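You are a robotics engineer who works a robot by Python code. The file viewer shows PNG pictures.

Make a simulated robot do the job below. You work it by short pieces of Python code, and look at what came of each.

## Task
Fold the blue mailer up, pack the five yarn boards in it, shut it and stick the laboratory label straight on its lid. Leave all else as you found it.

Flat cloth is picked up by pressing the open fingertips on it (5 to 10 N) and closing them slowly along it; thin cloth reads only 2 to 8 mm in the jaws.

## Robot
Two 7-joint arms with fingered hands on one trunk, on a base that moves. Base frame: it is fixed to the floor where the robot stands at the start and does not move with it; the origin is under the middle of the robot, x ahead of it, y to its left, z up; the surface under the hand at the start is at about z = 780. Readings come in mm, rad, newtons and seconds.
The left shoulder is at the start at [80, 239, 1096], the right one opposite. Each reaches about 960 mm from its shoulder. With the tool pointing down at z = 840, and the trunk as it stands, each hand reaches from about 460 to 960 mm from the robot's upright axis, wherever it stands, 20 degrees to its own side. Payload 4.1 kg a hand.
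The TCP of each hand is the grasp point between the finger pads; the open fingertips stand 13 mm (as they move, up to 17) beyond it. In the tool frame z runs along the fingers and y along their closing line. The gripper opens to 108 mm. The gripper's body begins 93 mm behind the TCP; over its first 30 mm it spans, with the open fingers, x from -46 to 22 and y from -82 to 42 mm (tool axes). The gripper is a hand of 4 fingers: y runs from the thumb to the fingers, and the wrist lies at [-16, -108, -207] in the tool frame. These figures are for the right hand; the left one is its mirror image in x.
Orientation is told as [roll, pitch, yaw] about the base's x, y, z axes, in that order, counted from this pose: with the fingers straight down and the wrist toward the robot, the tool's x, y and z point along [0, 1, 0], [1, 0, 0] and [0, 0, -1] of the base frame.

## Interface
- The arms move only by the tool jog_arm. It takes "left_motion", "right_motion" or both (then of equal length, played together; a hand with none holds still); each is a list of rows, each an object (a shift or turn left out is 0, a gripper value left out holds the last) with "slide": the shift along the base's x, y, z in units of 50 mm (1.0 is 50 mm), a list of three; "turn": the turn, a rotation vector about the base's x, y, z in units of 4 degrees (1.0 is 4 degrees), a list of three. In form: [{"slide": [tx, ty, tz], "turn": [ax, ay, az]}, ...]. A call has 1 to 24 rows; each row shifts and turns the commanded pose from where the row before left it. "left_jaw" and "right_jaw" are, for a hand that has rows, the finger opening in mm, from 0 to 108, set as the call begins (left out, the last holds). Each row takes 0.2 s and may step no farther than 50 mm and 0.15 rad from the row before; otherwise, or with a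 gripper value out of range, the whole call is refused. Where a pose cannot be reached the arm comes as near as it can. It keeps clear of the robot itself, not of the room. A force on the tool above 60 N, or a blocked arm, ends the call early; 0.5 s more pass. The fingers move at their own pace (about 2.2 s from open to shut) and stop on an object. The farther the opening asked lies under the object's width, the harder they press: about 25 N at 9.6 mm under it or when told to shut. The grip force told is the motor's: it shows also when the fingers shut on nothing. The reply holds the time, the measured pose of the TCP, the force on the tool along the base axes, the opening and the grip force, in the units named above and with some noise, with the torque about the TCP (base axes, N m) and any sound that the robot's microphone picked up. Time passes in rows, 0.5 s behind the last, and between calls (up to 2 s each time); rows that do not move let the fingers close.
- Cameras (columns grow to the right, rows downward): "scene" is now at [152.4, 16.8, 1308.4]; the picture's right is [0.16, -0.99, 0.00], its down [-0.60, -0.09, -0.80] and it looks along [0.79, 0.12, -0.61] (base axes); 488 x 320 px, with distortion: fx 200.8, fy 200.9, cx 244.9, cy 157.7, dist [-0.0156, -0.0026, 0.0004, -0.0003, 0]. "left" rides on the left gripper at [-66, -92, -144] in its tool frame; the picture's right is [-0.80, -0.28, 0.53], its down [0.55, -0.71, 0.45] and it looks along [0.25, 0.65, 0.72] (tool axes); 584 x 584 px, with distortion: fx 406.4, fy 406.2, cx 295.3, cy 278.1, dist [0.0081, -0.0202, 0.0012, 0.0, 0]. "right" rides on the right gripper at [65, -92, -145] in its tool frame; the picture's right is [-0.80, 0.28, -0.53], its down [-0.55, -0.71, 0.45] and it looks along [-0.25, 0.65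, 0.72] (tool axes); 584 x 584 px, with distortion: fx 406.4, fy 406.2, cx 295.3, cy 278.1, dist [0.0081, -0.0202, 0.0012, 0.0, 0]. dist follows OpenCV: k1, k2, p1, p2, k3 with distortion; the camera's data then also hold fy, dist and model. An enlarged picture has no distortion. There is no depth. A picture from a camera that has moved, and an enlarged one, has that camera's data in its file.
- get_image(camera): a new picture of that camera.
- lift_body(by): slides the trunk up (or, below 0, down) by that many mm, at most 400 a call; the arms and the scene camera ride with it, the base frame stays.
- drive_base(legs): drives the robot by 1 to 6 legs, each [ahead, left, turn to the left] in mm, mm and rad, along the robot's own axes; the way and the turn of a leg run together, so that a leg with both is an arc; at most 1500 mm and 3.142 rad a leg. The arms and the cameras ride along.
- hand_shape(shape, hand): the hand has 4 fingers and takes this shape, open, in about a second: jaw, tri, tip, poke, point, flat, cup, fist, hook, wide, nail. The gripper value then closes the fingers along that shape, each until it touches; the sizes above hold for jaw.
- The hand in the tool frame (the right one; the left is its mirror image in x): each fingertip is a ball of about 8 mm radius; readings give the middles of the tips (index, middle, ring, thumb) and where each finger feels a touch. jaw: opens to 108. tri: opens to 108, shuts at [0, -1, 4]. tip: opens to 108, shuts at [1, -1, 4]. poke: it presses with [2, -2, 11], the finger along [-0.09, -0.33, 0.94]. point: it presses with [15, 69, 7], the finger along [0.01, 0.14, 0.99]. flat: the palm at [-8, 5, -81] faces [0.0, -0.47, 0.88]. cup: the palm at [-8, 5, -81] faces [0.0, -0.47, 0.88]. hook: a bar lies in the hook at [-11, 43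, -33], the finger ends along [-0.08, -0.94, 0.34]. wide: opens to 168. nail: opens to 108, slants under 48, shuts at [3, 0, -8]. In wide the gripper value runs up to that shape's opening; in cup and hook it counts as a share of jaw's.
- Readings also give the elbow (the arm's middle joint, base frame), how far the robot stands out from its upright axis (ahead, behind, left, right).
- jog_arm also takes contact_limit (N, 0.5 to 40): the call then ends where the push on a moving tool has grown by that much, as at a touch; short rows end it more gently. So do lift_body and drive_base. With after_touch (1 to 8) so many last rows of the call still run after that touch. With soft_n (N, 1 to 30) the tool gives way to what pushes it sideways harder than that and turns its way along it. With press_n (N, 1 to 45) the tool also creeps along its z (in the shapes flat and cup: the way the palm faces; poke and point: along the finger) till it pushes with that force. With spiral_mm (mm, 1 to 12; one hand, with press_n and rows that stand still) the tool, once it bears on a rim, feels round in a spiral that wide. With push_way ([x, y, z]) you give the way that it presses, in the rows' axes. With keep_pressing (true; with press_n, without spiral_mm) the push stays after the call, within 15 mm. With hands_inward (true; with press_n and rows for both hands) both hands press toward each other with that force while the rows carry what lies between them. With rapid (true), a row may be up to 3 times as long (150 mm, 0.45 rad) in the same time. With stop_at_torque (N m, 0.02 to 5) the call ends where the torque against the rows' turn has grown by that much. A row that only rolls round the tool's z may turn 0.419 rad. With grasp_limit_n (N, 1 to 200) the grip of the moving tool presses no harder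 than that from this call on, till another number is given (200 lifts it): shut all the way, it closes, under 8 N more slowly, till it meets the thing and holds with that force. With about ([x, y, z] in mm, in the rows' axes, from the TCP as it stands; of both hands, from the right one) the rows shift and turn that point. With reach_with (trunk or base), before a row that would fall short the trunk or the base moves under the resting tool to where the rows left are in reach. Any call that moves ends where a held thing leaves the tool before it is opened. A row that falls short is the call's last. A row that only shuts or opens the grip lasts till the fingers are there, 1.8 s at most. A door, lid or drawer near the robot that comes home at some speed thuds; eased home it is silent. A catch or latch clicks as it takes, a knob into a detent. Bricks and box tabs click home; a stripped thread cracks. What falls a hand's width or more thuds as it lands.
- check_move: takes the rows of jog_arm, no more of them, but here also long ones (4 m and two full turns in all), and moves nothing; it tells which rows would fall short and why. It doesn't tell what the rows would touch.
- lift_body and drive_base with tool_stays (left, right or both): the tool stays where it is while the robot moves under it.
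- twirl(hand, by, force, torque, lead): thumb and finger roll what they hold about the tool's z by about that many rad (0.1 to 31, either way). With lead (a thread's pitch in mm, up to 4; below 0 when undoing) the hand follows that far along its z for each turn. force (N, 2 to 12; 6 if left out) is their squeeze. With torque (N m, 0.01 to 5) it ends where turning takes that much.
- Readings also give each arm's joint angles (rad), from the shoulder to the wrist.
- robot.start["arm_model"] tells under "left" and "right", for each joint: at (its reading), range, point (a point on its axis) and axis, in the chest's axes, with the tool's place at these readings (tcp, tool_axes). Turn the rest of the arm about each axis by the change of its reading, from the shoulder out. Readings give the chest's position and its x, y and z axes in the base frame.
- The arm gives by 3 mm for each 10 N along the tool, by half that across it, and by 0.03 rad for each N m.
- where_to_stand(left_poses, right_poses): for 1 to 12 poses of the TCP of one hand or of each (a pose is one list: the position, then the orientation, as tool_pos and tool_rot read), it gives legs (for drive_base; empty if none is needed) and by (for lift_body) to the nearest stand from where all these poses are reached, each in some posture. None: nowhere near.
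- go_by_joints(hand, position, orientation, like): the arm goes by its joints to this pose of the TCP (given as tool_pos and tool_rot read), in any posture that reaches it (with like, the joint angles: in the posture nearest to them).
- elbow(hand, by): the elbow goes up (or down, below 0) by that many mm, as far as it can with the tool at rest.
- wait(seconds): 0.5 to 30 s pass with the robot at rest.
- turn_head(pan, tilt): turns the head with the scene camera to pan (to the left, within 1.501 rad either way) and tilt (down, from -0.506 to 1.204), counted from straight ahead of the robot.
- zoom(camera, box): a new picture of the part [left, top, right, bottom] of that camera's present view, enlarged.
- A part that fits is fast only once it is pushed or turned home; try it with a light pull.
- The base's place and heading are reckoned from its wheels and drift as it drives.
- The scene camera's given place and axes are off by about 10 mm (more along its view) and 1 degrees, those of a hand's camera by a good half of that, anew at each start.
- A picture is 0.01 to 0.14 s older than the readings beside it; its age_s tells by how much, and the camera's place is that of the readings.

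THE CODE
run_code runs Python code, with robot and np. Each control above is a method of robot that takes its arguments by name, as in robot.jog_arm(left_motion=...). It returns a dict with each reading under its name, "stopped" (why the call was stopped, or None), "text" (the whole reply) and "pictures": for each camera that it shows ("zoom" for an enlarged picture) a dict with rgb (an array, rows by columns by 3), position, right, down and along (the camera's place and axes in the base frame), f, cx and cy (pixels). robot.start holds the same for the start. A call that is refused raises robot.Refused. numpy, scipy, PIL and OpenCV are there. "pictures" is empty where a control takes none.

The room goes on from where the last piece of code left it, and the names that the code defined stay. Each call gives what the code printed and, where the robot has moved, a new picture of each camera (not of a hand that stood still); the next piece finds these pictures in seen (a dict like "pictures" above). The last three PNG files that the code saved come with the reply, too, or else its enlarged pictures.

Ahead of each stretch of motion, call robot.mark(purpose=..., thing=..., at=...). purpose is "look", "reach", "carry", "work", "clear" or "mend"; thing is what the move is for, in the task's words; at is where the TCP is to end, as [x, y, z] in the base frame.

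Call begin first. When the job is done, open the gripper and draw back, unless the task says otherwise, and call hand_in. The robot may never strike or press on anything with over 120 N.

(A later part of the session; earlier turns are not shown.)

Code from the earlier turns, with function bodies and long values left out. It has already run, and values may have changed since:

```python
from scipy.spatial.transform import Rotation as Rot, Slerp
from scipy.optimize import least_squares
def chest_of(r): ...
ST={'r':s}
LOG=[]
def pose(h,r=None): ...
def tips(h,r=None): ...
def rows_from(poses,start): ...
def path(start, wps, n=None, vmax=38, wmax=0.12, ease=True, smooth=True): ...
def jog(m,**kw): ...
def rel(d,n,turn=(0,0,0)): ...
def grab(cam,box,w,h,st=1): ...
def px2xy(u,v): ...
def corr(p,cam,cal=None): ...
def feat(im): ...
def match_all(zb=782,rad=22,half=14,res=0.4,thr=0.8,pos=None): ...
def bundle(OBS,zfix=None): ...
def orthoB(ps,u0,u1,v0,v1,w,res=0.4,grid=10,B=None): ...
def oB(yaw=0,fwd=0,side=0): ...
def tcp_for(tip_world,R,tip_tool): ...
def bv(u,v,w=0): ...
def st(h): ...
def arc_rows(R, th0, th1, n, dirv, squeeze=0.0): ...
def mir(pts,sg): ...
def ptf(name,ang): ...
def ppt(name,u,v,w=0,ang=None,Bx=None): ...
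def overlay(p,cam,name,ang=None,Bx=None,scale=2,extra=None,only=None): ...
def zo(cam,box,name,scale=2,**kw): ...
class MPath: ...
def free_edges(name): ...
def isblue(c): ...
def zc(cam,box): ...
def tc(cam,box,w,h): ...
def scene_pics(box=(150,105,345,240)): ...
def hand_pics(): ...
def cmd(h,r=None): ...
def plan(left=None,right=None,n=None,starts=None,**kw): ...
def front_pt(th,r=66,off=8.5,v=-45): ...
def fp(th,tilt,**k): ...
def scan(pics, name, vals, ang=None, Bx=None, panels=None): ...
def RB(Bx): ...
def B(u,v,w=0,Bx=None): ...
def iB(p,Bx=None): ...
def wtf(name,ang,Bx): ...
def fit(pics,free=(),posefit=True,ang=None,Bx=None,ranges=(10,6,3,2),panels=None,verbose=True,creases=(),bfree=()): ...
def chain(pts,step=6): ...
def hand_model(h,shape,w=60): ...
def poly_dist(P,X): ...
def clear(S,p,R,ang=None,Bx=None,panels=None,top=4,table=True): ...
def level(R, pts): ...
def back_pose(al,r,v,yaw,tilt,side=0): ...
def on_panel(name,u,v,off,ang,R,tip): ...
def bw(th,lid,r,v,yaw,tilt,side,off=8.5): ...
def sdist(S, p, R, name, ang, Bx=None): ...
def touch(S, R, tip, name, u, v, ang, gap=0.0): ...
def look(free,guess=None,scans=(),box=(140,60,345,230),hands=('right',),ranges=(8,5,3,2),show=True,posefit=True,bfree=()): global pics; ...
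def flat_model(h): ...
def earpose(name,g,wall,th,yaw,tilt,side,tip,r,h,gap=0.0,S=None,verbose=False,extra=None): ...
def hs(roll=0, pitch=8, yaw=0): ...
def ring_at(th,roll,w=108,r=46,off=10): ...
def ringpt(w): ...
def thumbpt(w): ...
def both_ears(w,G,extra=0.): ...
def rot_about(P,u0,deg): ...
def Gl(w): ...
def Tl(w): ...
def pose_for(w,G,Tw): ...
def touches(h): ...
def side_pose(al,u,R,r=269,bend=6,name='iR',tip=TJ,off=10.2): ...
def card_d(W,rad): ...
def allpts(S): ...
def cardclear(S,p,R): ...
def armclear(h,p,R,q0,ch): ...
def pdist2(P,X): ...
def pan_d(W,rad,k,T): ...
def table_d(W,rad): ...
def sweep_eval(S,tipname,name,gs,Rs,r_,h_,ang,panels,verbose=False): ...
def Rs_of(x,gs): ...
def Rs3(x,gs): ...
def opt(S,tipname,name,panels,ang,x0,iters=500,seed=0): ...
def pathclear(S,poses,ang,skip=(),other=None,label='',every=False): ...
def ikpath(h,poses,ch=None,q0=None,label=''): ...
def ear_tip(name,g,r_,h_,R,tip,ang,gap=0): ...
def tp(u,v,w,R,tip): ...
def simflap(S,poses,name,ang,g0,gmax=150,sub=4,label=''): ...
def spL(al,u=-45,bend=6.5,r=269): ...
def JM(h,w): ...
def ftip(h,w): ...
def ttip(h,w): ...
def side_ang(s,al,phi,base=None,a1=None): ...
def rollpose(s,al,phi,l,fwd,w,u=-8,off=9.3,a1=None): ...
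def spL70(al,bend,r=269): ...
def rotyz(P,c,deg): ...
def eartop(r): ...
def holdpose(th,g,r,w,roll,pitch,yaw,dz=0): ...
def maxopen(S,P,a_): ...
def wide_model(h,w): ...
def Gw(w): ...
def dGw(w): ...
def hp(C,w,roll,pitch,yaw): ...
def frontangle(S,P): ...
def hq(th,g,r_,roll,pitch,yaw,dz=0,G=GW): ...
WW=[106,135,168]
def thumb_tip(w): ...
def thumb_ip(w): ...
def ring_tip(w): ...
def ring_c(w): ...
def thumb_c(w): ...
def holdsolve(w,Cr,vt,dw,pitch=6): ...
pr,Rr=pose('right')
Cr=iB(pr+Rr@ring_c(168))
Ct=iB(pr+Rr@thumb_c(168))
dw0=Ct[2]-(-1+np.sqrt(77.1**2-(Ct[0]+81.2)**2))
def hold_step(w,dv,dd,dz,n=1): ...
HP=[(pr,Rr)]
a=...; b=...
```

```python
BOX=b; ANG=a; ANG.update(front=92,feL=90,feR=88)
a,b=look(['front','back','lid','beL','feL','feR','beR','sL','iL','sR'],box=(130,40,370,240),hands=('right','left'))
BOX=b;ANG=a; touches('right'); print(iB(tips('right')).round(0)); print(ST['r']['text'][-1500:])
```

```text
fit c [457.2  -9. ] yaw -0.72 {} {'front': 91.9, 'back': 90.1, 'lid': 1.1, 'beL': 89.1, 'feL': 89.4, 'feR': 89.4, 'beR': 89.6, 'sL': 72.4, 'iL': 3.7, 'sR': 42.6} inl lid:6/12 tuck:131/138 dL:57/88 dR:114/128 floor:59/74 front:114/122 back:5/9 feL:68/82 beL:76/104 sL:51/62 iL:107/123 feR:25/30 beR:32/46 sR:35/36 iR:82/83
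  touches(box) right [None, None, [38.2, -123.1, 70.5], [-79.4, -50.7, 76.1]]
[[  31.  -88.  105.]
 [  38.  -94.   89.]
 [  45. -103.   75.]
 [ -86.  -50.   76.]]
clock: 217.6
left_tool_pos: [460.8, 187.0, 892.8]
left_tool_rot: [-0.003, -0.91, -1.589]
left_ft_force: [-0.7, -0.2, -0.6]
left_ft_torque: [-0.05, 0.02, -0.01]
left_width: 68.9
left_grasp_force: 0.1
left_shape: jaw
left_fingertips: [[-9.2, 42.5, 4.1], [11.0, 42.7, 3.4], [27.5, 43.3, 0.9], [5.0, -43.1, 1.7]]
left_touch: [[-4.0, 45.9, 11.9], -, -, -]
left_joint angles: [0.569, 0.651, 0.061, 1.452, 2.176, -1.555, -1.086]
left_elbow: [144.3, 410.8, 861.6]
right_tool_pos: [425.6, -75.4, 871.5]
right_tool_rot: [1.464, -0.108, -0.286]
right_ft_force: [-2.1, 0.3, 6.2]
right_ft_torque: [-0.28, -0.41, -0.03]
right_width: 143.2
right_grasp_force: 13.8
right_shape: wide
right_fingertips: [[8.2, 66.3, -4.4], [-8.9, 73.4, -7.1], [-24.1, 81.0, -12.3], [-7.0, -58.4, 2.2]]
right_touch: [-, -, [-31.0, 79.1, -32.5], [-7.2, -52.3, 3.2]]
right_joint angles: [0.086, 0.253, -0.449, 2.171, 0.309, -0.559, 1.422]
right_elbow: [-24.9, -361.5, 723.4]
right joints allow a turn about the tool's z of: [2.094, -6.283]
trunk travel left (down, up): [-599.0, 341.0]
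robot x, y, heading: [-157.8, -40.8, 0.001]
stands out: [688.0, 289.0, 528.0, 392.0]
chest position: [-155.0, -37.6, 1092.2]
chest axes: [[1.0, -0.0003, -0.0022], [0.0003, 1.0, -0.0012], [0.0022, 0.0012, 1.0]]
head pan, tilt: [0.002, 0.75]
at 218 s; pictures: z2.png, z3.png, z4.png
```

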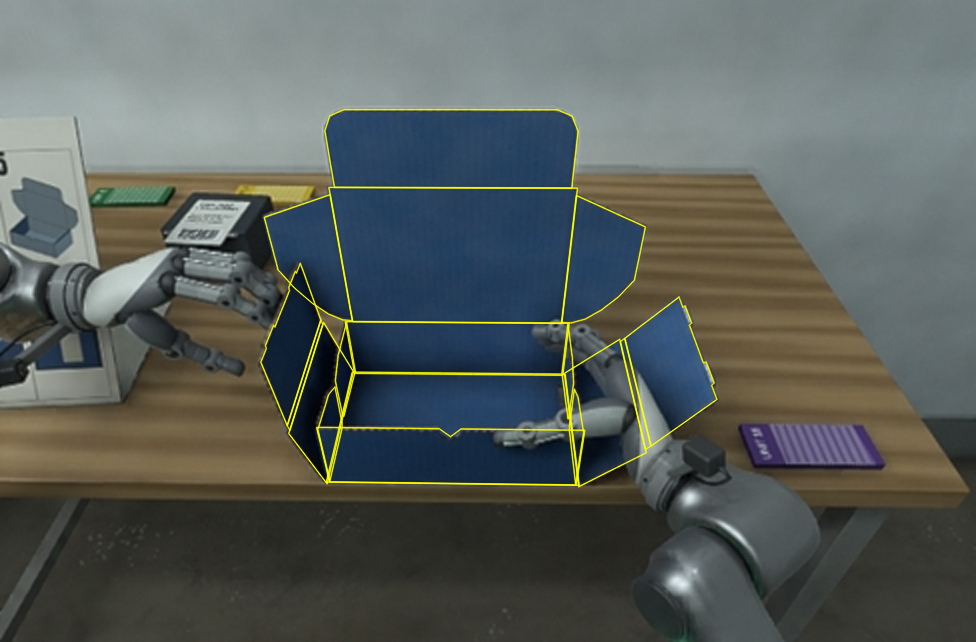

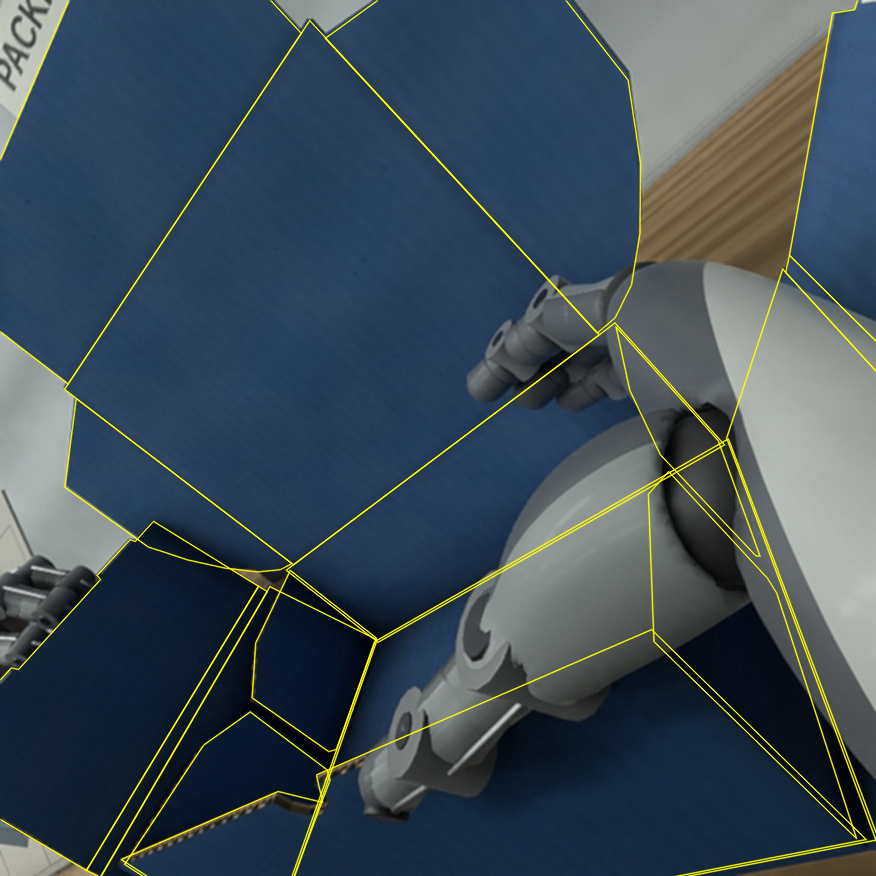

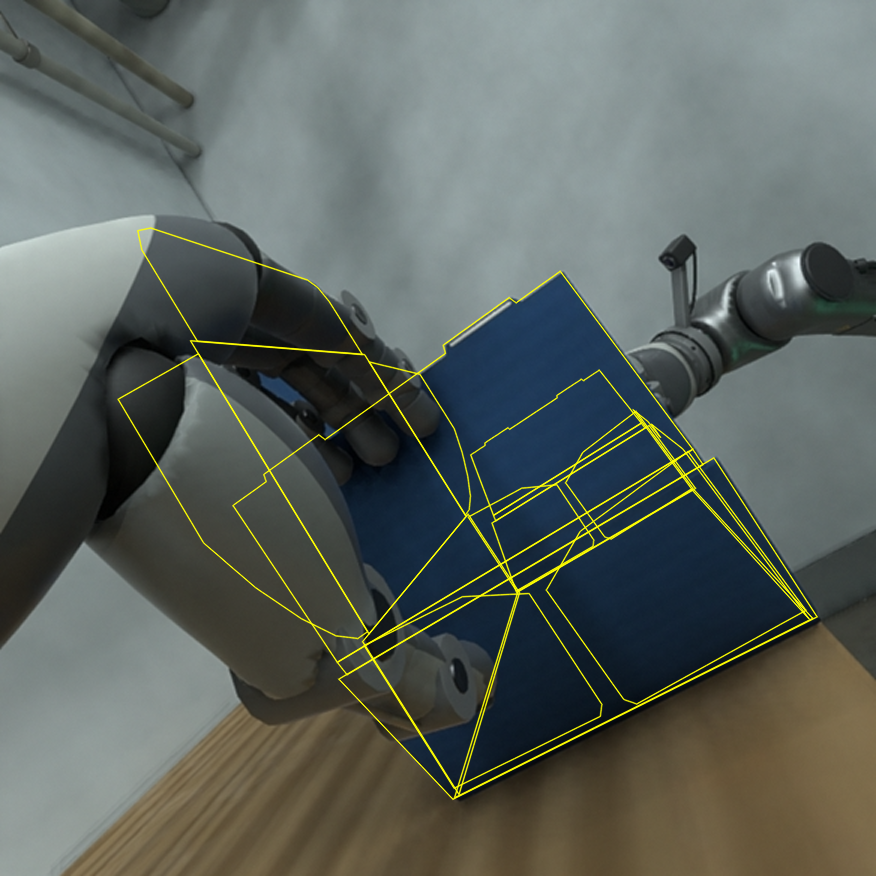

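```python
def rollkey(s,phi,l,wt,tgap=0.0,u=-5,al=90.3,a1=None):
    # fingers on the inner wall at l from the rim, thumb on the outer wall at height wt
    h='left' if s=='L' else 'right'; sg=1 if s=='L' else -1
    a1=min(0.7*phi,92) if a1 is None else a1; a_=side_ang(s,al,phi,a1=a1)
    off=np.interp(phi,[60,100,140],[9.3,8.3,7.3])
    Fc=iB(ppt('i'+s,u,sg*(209+l),-2.2-off,a_)); T=np.array([u,sg*(126.4+tgap+np.interp(phi,[60,110],[8.6,7.3])),wt])
    d=Fc-T; dist=np.hypot(d[1],d[2]); fwd=np.degrees(np.arctan2(d[2],-sg*d[1])); w=dist-15
    R=oB(-90*sg,fwd,0); return (tcp_for(B(*Fc),R,ftip(h,w)),R),w,fwd,a_,Fc
for phi,l,wt in [(60,55,51),(80,54,52),(100,53,52),(120,52,50),(140,52,43),(160,52,36),(180,52,31)]:
    P,w,fwd,a_,Fc=rollkey('L',phi,l,wt); print(phi,'w',round(w,1),'fwd',round(fwd,1),Fc.round(0),P[0].round(0))
    pathclear(JM('left',w),[P],a_,other=(wide_model('right',130),[pose('right')]),every=True,label='   ')
    q,e,er,m_,cd,tz=armclear('left',*P,np.array(ST['r']['left_joint angles']),chest_of(ST['r'])); print('    ',q.round(2),round(e,1),round(m_,2),round(cd))
```

```text
60 w 72.5 fwd 49.3 [ -5.  78. 117.] [454. 101. 869.]
    0 [454. 101. 869.] [(1.5, 'thumb', 'sL'), (2.2, 'middle', 'iL'), (3.5, 'thumb', 'feL')]
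     [ 0.55  0.56 -0.06  1.59  2.04 -1.4  -1.04] 0.0 0.61 57
80 w 66.3 fwd 35.1 [-5. 68. 99.] [453.  95. 861.]
    0 [453.  95. 861.] [(0.8, 'thumb', 'sL'), (1.7, 'index', 'iL'), (2.7, 'thumb', 'feL')]
     [ 0.61  0.64 -0.19  1.69  1.89 -1.37 -0.91] 0.0 0.64 92
100 w 58.9 fwd 20.8 [-5. 65. 78.] [453.  92. 851.]
    0 [453.  92. 851.] [(0.1, 'thumb', 'sL'), (1.1, 'index', 'iL'), (1.9, 'thumb', 'feL')]
     [ 0.7   0.7  -0.34  1.76  1.74 -1.38 -0.77] 0.0 0.63 129
120 w 50.2 fwd 7.4 [-5. 69. 58.] [453.  93. 840.]
    0 [453.  93. 840.] [(-0.4, 'thumb', 'sL'), (0.6, 'index', 'iL'), (1.4, 'thumb', 'feL')]
     [ 0.8   0.74 -0.49  1.8   1.62 -1.42 -0.65] 0.0 0.59 166
140 w 40.1 fwd -1.7 [-5. 79. 41.] [454.  97. 828.]
    0 [454.  97. 828.] [(-0.6, 'thumb', 'sL'), (0.1, 'index', 'iL'), (1.2, 'thumb', 'feL')]
     [ 0.85  0.74 -0.59  1.81  1.52 -1.47 -0.59] 0.0 0.54 186
160 w 26.3 fwd -8.6 [-5. 93. 30.] [454. 104. 819.]
    0 [454. 104. 819.] [(-0.8, 'thumb', 'sL'), (-0.0, 'index', 'iL'), (1.1, 'thumb', 'feL')]
     [ 0.89  0.74 -0.66  1.81  1.46 -1.51 -0.55] 0.0 0.49 196
180 w 9.6 fwd -16.8 [ -5. 110.  24.] [454. 112. 814.]
    0 [454. 112. 814.] [(-0.9, 'thumb', 'sL'), (-0.1, 'middle', 'iL'), (1.0, 'thumb', 'feL')]
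     [ 0.95  0.74 -0.76  1.81  1.41 -1.57 -0.5 ] 0.0 0.44 209
at 218 s; pictures: none, as the robot has not moved
```

```python
sl=cmd('left'); pr,Rr=pose('right')
Cc=pr+Rr@np.array(ST['r']['right_touch'][2])
dR=Rot.from_rotvec(bv(0,-1,0)*np.radians(1.8)).as_matrix()
Pr2=(Cc+dR@(pr-Cc)+[0,0,-1.5],dR@Rr); print('thumb',iB(Pr2[0]+Pr2[1]@np.array(ST['r']['right_fingertips'][3])))
K60=rollkey('L',60,55,55,tgap=1.5); print(K60[1],K60[2])
Lw=[rollpose('L',82,17,63,52,70,u=0),rollpose('L',90,22,62,52,70,u=-2,a1=14),rollpose('L',90.3,40,58,51,70,u=-4,a1=28),K60[0]]
PL=path(sl,Lw,n=12)
PR=path((pr,Rr),[Pr2],n=3,ease=False); PR+=[PR[-1]]*9
robot.mark(purpose='work',thing='left inner wall of the blue mailer',at=[float(x) for x in PL[-1][0]])
r=jog({'left_motion':rows_from(PL,sl),'right_motion':rows_from(PR,(pr,Rr))})
touches('right');touches('left')
a,b=look(['front','back','lid','sL','rL','iL','sR'],guess={'sL':90,'rL':42,'iL':18,'beL':90,'feL':90},box=(130,40,370,240),hands=('right','left'))
```

```text
thumb [-85.61 -49.96  70.36]
70.55223552816204 46.81223630054977
t 220.4 stopped: None
  left pos [452.1, 102.8, 870.9] rpy [  0.  -46.9 -90.5] F [0.6, 1.1, 2.7] T [-0.1, -0.01, 0.02] w 68.6 g 0.0
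  right pos [424.8, -72.9, 868.4] rpy [ 84.3  -8.5 -16.5] F [-1.8, 1.7, 7.0] T [-0.43, -0.31, 0.05] w 144.5 g 0.2
  > left_touch: [-, [12.6, 43.5, 13.4], -, -]
  > right_touch: [-, -, [-31.3, 77.2, -34.7], [-10.5, -43.7, -54.9]]
  > left joints allow a turn about the tool's z of: [2.269, -3.491]
  > right joints allow a turn about the tool's z of: [2.094, -6.283]
  touches(box) right [None, None, [35.6, -122.4, 70.1], [-87.6, -106.3, 74.7]]
  touches(box) left [None, [6.2, 72.2, 111.2], None, None]
fit c [456.5  -8.3] yaw -0.26 {} {'front': 85.6, 'back': 90.6, 'lid': -0.5, 'sL': 89.3, 'rL': 52.1, 'iL': 8.5, 'sR': 42.4} inl lid:4/12 tuck:170/174 dL:30/77 dR:102/119 feL:49/56 sL:35/48 iL:177/180 floor:36/47 back:0/3 feR:25/42 beR:53/60 sR:33/34 iR:77/83 front:66/93 beL:28/30
at 220 s; pictures: scene, left, z2.png, z3.png, z4.png
```

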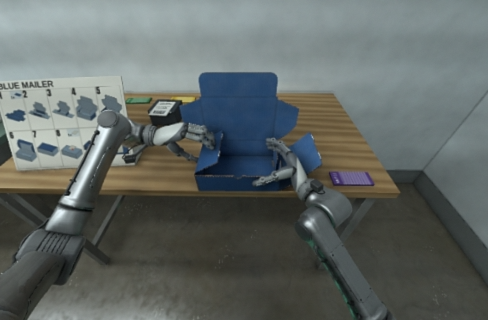

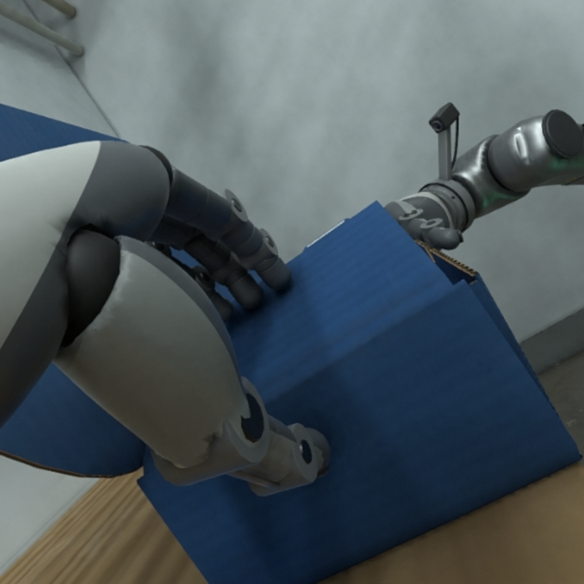

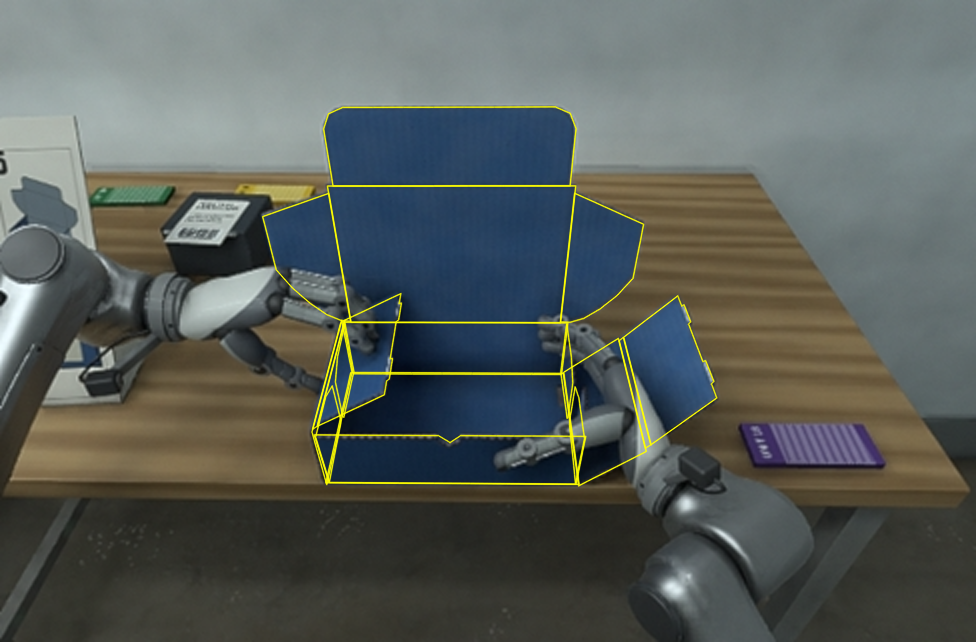

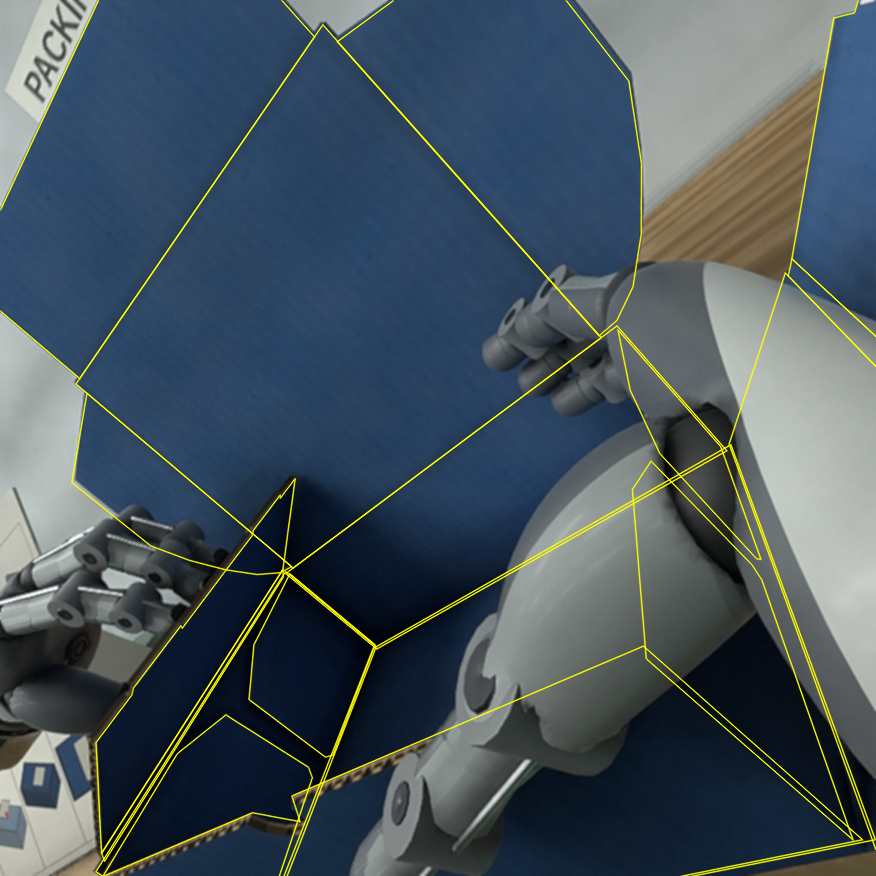

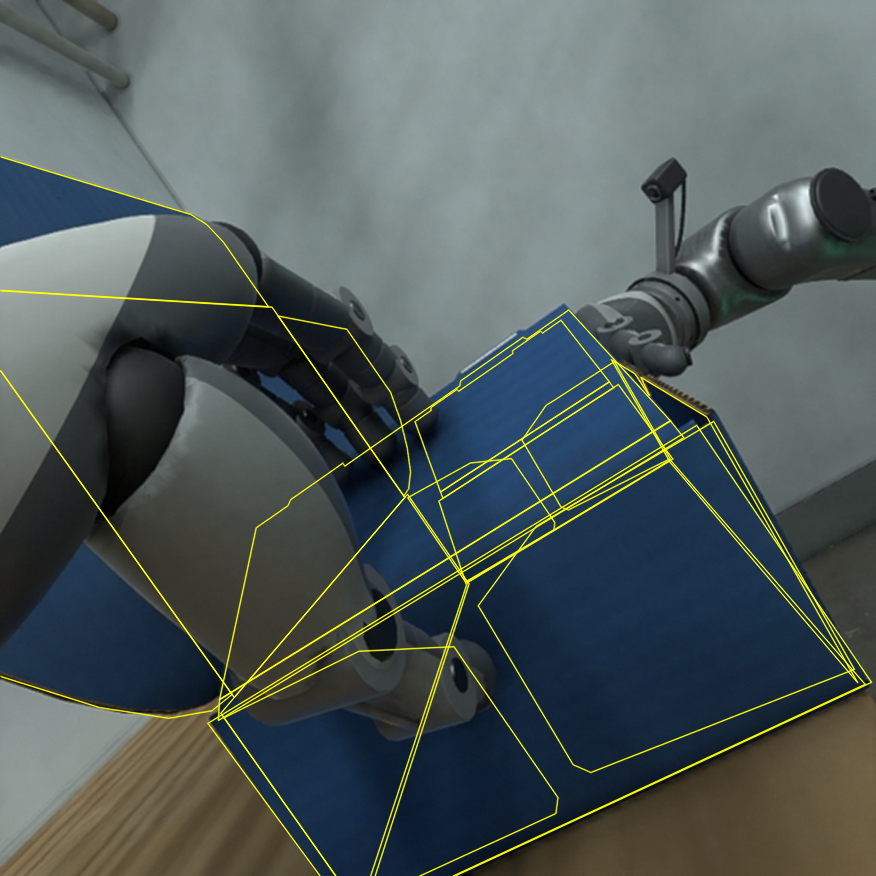

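```python
BOX=b; ANG=a
from scipy.optimize import brentq
def rollw(s,phi,w,wt,tgap=0.0,u=-5,a1=None,al=90):
    a1=min(phi-9,97) if a1 is None else a1
    l=brentq(lambda l:rollkey(s,phi,l,wt,tgap,u,al,a1)[1]-w,20,95); K=rollkey(s,phi,l,wt,tgap,u,al,a1)
    print('phi',phi,'w',w,'l',round(l,1),'fwd',round(K[2],1),'F',K[4].round(0)); return K[0]
sl=pose('left')
Lw=[rollw('L',76,69,54,1.0),rollw('L',92,69,53,0.5),rollw('L',108,69,50,0.5)]
for k in [(132,50,45),(157,30,35),(178,11,30)]: rollw('L',*k)
PL=path(sl,Lw,n=8)
robot.mark(purpose='work',thing='left inner wall of the blue mailer',at=[float(x) for x in PL[-1][0]])
r=jog({'left_motion':rows_from(PL,sl)})
touches('right');touches('left')
a,b=look(['front','back','lid','sL','rL','iL'],guess={'rL':95,'iL':12},box=(130,40,370,240),hands=('right','left'))
```

```text
phi 76 w 69 l 56.6 fwd 35.0 F [ -5.  67. 102.]
phi 92 w 69 l 61.7 fwd 22.0 F [-5. 57. 85.]
phi 108 w 69 l 68.0 fwd 9.1 F [-5. 51. 63.]
phi 132 w 50 l 59.6 fwd -2.6 F [-5. 69. 42.]
phi 157 w 30 l 55.6 fwd -9.5 F [-5. 89. 28.]
Traceback (most recent call last):
  File "code119", line 9, in <module>
    for k in [(132,50,45),(157,30,35),(178,11,30)]: rollw('L',*k)
                                                    ~~~~~^^^^^^^^
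  File "code119", line 5, in rollw
    l=brentq(lambda l:rollkey(s,phi,l,wt,tgap,u,al,a1)[1]-w,20,95); K=rollkey(s,phi,l,wt,tgap,u,al,a1)
ValueError: f(a) and f(b) must have different signs
at 220 s; pictures: none, as the robot has not moved
```

```python
Lw=[rollw('L',76,69,54,1.0),rollw('L',92,69,52,0.5),rollw('L',105,69,47,0.5)]
PL=path(sl,Lw,n=8)
robot.mark(purpose='work',thing='left inner wall of the blue mailer',at=[float(x) for x in PL[-1][0]])
r=jog({'left_motion':rows_from(PL,sl)})
touches('right');touches('left'); print(iB(tips('left')).round(1))
a,b=look(['front','back','lid','sL','rL','iL'],guess={'rL':92,'iL':12},box=(130,40,370,240),hands=('right','left'))
```

```text
phi 76 w 69 l 56.6 fwd 35.0 F [ -5.  67. 102.]
phi 92 w 69 l 61.3 fwd 22.8 F [-5. 57. 85.]
phi 105 w 69 l 65.8 fwd 14.2 F [-5. 53. 68.]
t 222.4 stopped: None
  left pos [453.4, 85.8, 844.3] rpy [ -0.2 -14.  -90.5] F [1.2, 0.7, 2.3] T [-0.07, -0.01, -0.04] w 69.8 g 0.0
  right pos [424.9, -73.0, 868.3] rpy [ 84.3  -8.5 -16.5] F [-2.6, 3.1, 8.6] T [-0.43, -0.3, 0.06] w 144.6 g 1.0
  > left_touch: [-, [9.3, 43.1, 13.7], -, -]
  > right_touch: [-, -, [-31.2, 77.3, -34.8], [-9.9, -43.8, -55.4]]
  > left joints allow a turn about the tool's z of: [2.618, -2.094]
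  touches(box) right [None, None, [35.4, -123.6, 70.1], [-88.0, -106.8, 75.2]]
  touches(box) left [None, [5.5, 48.9, 59.1], None, None]
[[-13.2  50.5  68. ]
 [  6.   51.   68.7]
 [ 23.8  51.7  71.5]
 [  1.6 135.4  49.9]]
fit c [456.5  -8.1] yaw -0.27 {} {'front': 85.7, 'back': 89.8, 'lid': 0.4, 'sL': 89.5, 'rL': 70.5, 'iL': 36.8} inl lid:4/12 tuck:134/147 dL:31/61 dR:132/147 feL:12/14 sL:52/59 iL:122/150 floor:44/61 back:1/4 feR:47/74 beR:59/77 sR:33/34 iR:100/115 front:76/105 beL:6/9
at 222 s; pictures: scene, left, z2.png, z3.png, z4.png
```

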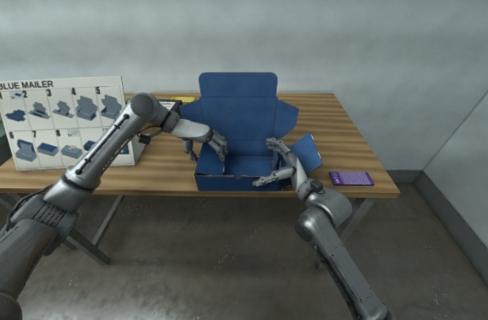

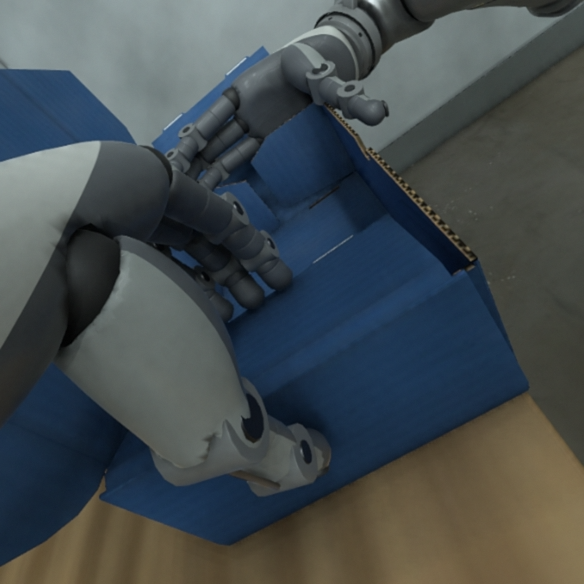

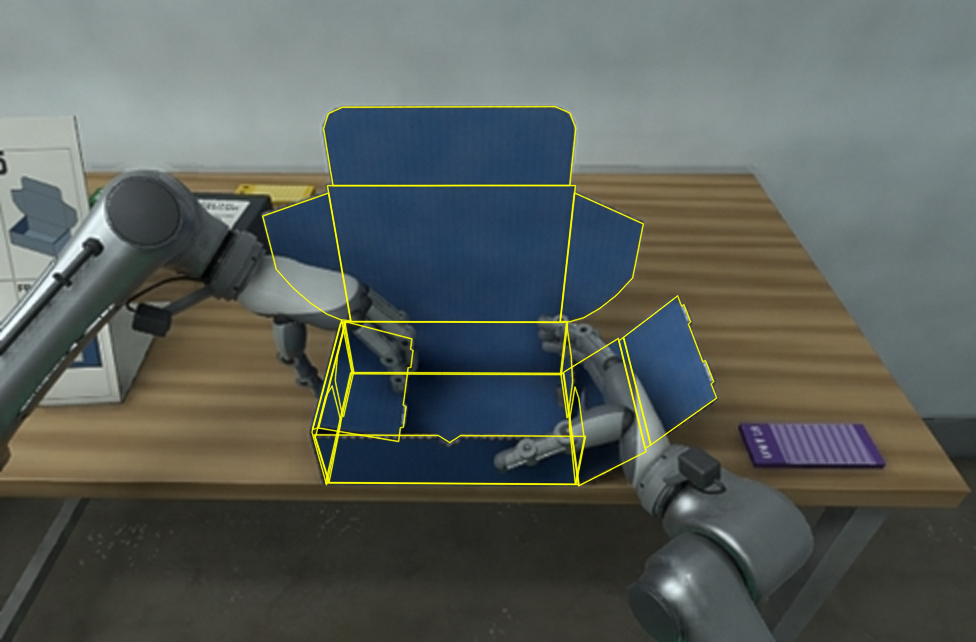

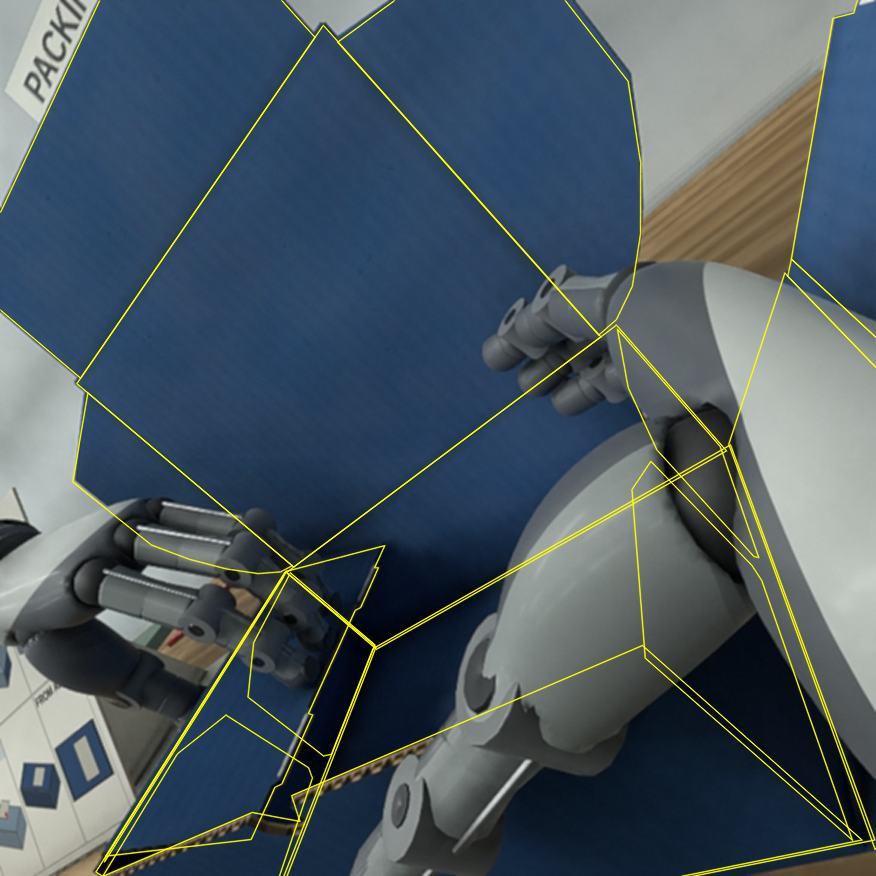

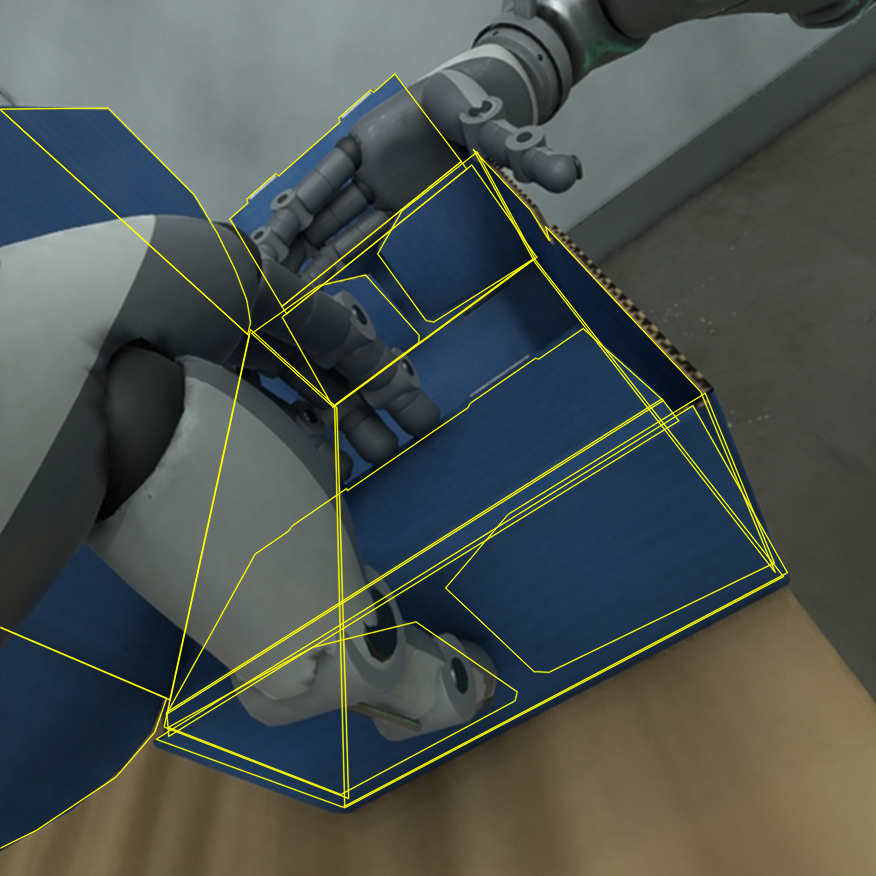

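```python
BOX=b; ANG=a
def fixthumb(w,fwd,wt,tgap,u=-5,s='L'):
    sg=1 if s=='L' else -1; R=oB(-90*sg,fwd,0); return tcp_for(B(u,sg*(126.4+7.3+tgap),wt),R,np.array([0,-(w/2+7.5),3.0])),R
sl=pose('left')
Pa=fixthumb(50,9,48,0.8); Pb=fixthumb(50,1,46,0.5)
for P in (Pa,Pb): print(iB(P[0]+P[1]@ftip('left',50)).round(1))
PL=path(sl,[Pa],n=2,ease=False)+path(Pa,[Pb],n=2,ease=False)
robot.mark(purpose='work',thing='left inner wall of the blue mailer',at=[float(x) for x in fixthumb(10,-8,30,0)[0]])
r=jog({'left_motion':rows_from(PL,sl)},left_jaw=50,grasp_limit_n=10)
touches('right');touches('left'); print(iB(tips('left')).round(1))
a,b=look(['front','back','lid','sL','rL','iL'],guess={'rL':80,'iL':48},box=(130,40,370,240),hands=('right','left'))
```

```text
[-5.  70.1 57.2]
[-5.  69.2 46.1]
t 223.6 stopped: None
  left pos [451.1, 92.3, 830.7] rpy [  0.   -0.6 -90.4] F [0.5, 0.3, 1.8] T [0.01, 0.02, 0.0] w 58.1 g 6.2
  right pos [425.0, -73.1, 868.3] rpy [ 84.3  -8.5 -16.5] F [-2.8, 2.4, 8.3] T [-0.4, -0.33, 0.03] w 144.6 g 0.6
  > left_touch: [[-7.9, 33.6, 9.9], [7.8, 38.0, 13.1], -, [3.7, -26.8, 2.8]]
  > right_touch: [-, -, [-31.6, 77.0, -35.0], [-9.3, -43.9, -55.2]]
  > left joints allow a turn about the tool's z of: [2.793, -1.92]
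  touches(box) right [None, None, [35.3, -124.0, 69.7], [-88.0, -106.7, 75.8]]
  touches(box) left [[-13.9, 66.7, 38.8], [1.8, 62.3, 35.7], None, [-2.1, 127.2, 45.3]]
[[-13.5  62.3  44.1]
 [  4.6  61.5  45. ]
 [ 21.6  65.8  47.7]
 [ -3.6 134.3  45.1]]
fit c [456.2  -8.4] yaw -0.14 {} {'front': 85.9, 'back': 90.3, 'lid': -0.4, 'sL': 88.6, 'rL': 84.3, 'iL': 44.9} inl lid:5/12 tuck:137/147 dL:19/56 dR:121/136 feL:26/28 sL:46/59 iL:70/92 floor:36/58 back:1/3 feR:47/69 beR:59/78 sR:33/34 iR:74/101 front:75/107
at 224 s; pictures: scene, left, z2.png, z3.png, z4.png
```

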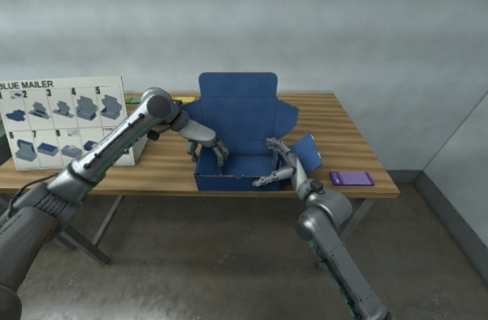

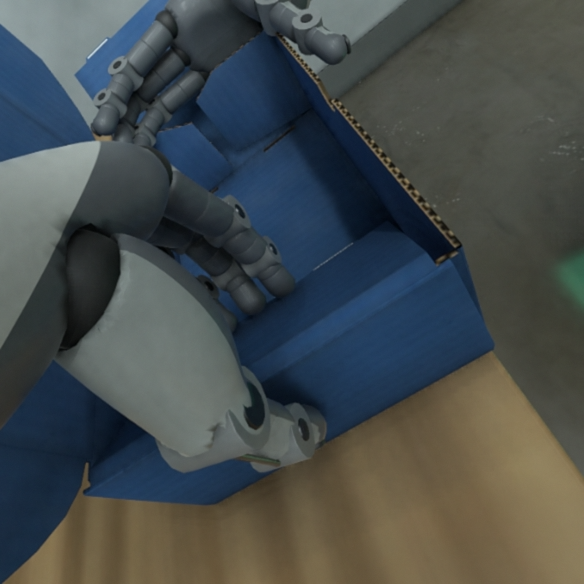

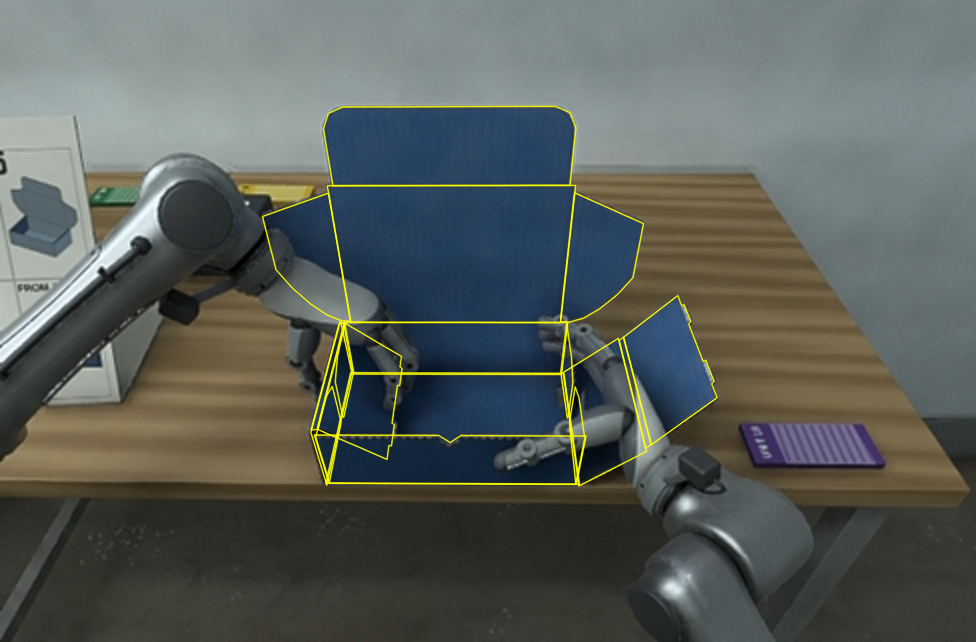

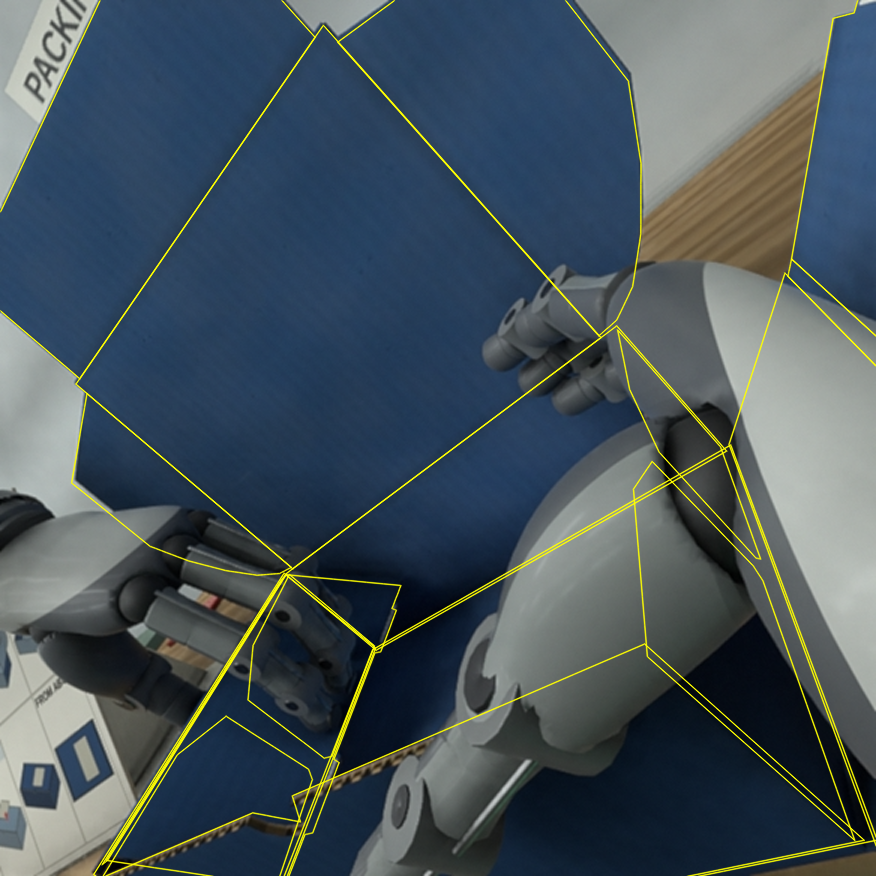

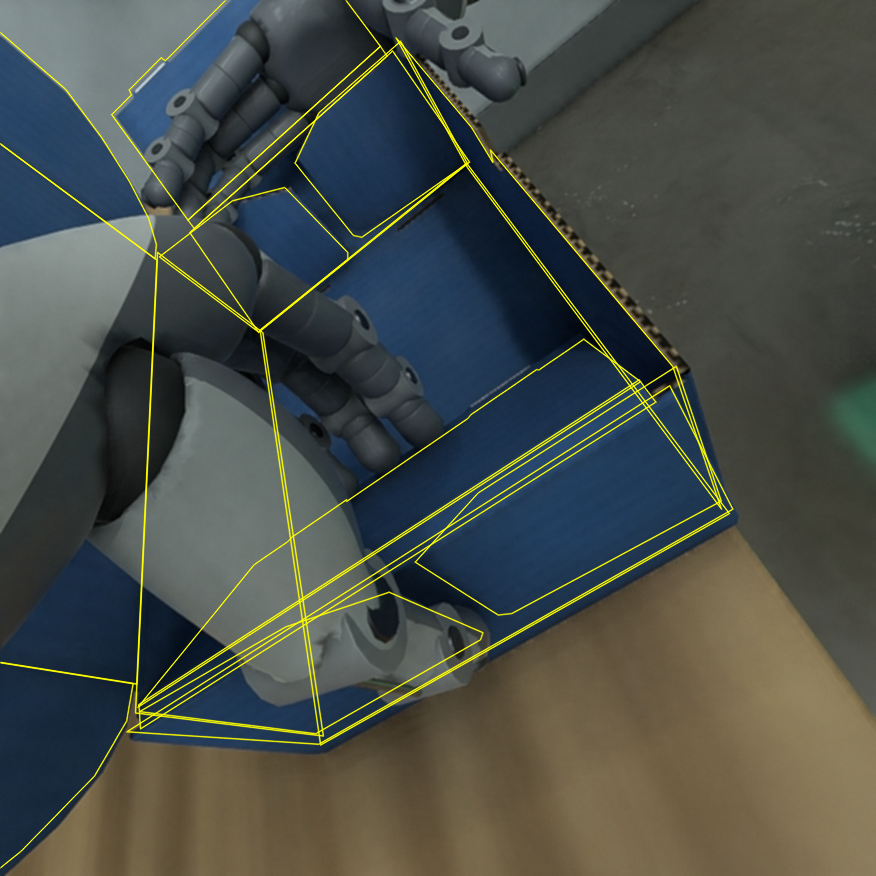

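```python
BOX=b; ANG=a
sl=pose('left')
Pa=fixthumb(33,-2,41,0.5); Pb=fixthumb(33,-4,38,0.5); print(Pb[0]-sl[0])
PL=path(sl,[Pa],n=2,ease=False)+path(Pa,[Pb],n=1,ease=False)
r=jog({'left_motion':rows_from(PL,sl)},left_jaw=30,grasp_limit_n=20)
touches('right');touches('left'); print(iB(tips('left')).round(1))
a,b=look(['front','back','lid','sL','rL','iL'],guess={'rL':88,'iL':62},box=(130,40,370,240),hands=('right','left'))
```

```text
[ 0.42  9.32 -9.08]
t 224.7 stopped: None
  left pos [450.8, 103.4, 823.9] rpy [ -0.1   3.4 -89.9] F [0.1, 3.5, 2.5] T [0.04, -0.03, 0.01] w 38.1 g 15.4
  right pos [425.7, -72.7, 867.2] rpy [ 84.4  -8.5 -16.5] F [-1.1, -0.7, 6.3] T [-0.35, -0.3, -0.04] w 144.6 g 1.1
  > left_touch: [[-9.1, 19.0, 5.7], [9.6, 19.9, 6.9], -, [1.0, -13.9, 0.4]]
  > right_touch: [-, -, [-30.7, 79.2, -35.4], [-9.0, -44.3, -55.1]]
  > left joints allow a turn about the tool's z of: [2.793, -1.92]
  touches(box) right [None, None, [37.8, -124.2, 69.8], [-87.6, -105.6, 74.8]]
  touches(box) left [[-14.7, 93.2, 34.8], [4.0, 92.4, 33.5], None, [-4.8, 125.7, 42.0]]
[[-14.4  87.7  36.5]
 [  4.8  87.   36.8]
 [ 21.3  87.5  39.3]
 [ -4.8 132.   42.1]]
fit c [456.5 -14.6] yaw 0.53 {} {'front': 86.5, 'back': 89.5, 'lid': 1.0, 'sL': 90.9, 'rL': 81.8, 'iL': 73.1} inl tuck:68/114 dL:10/56 lid:1/5 dR:83/131 feL:17/43 iL:35/47 floor:24/53 back:5/7 feR:16/47 beR:23/69 sR:32/33 iR:84/96 front:83/104 sL:56/59 beL:2/6
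at 225 s; pictures: scene, left, z2.png, z3.png, z4.png
```

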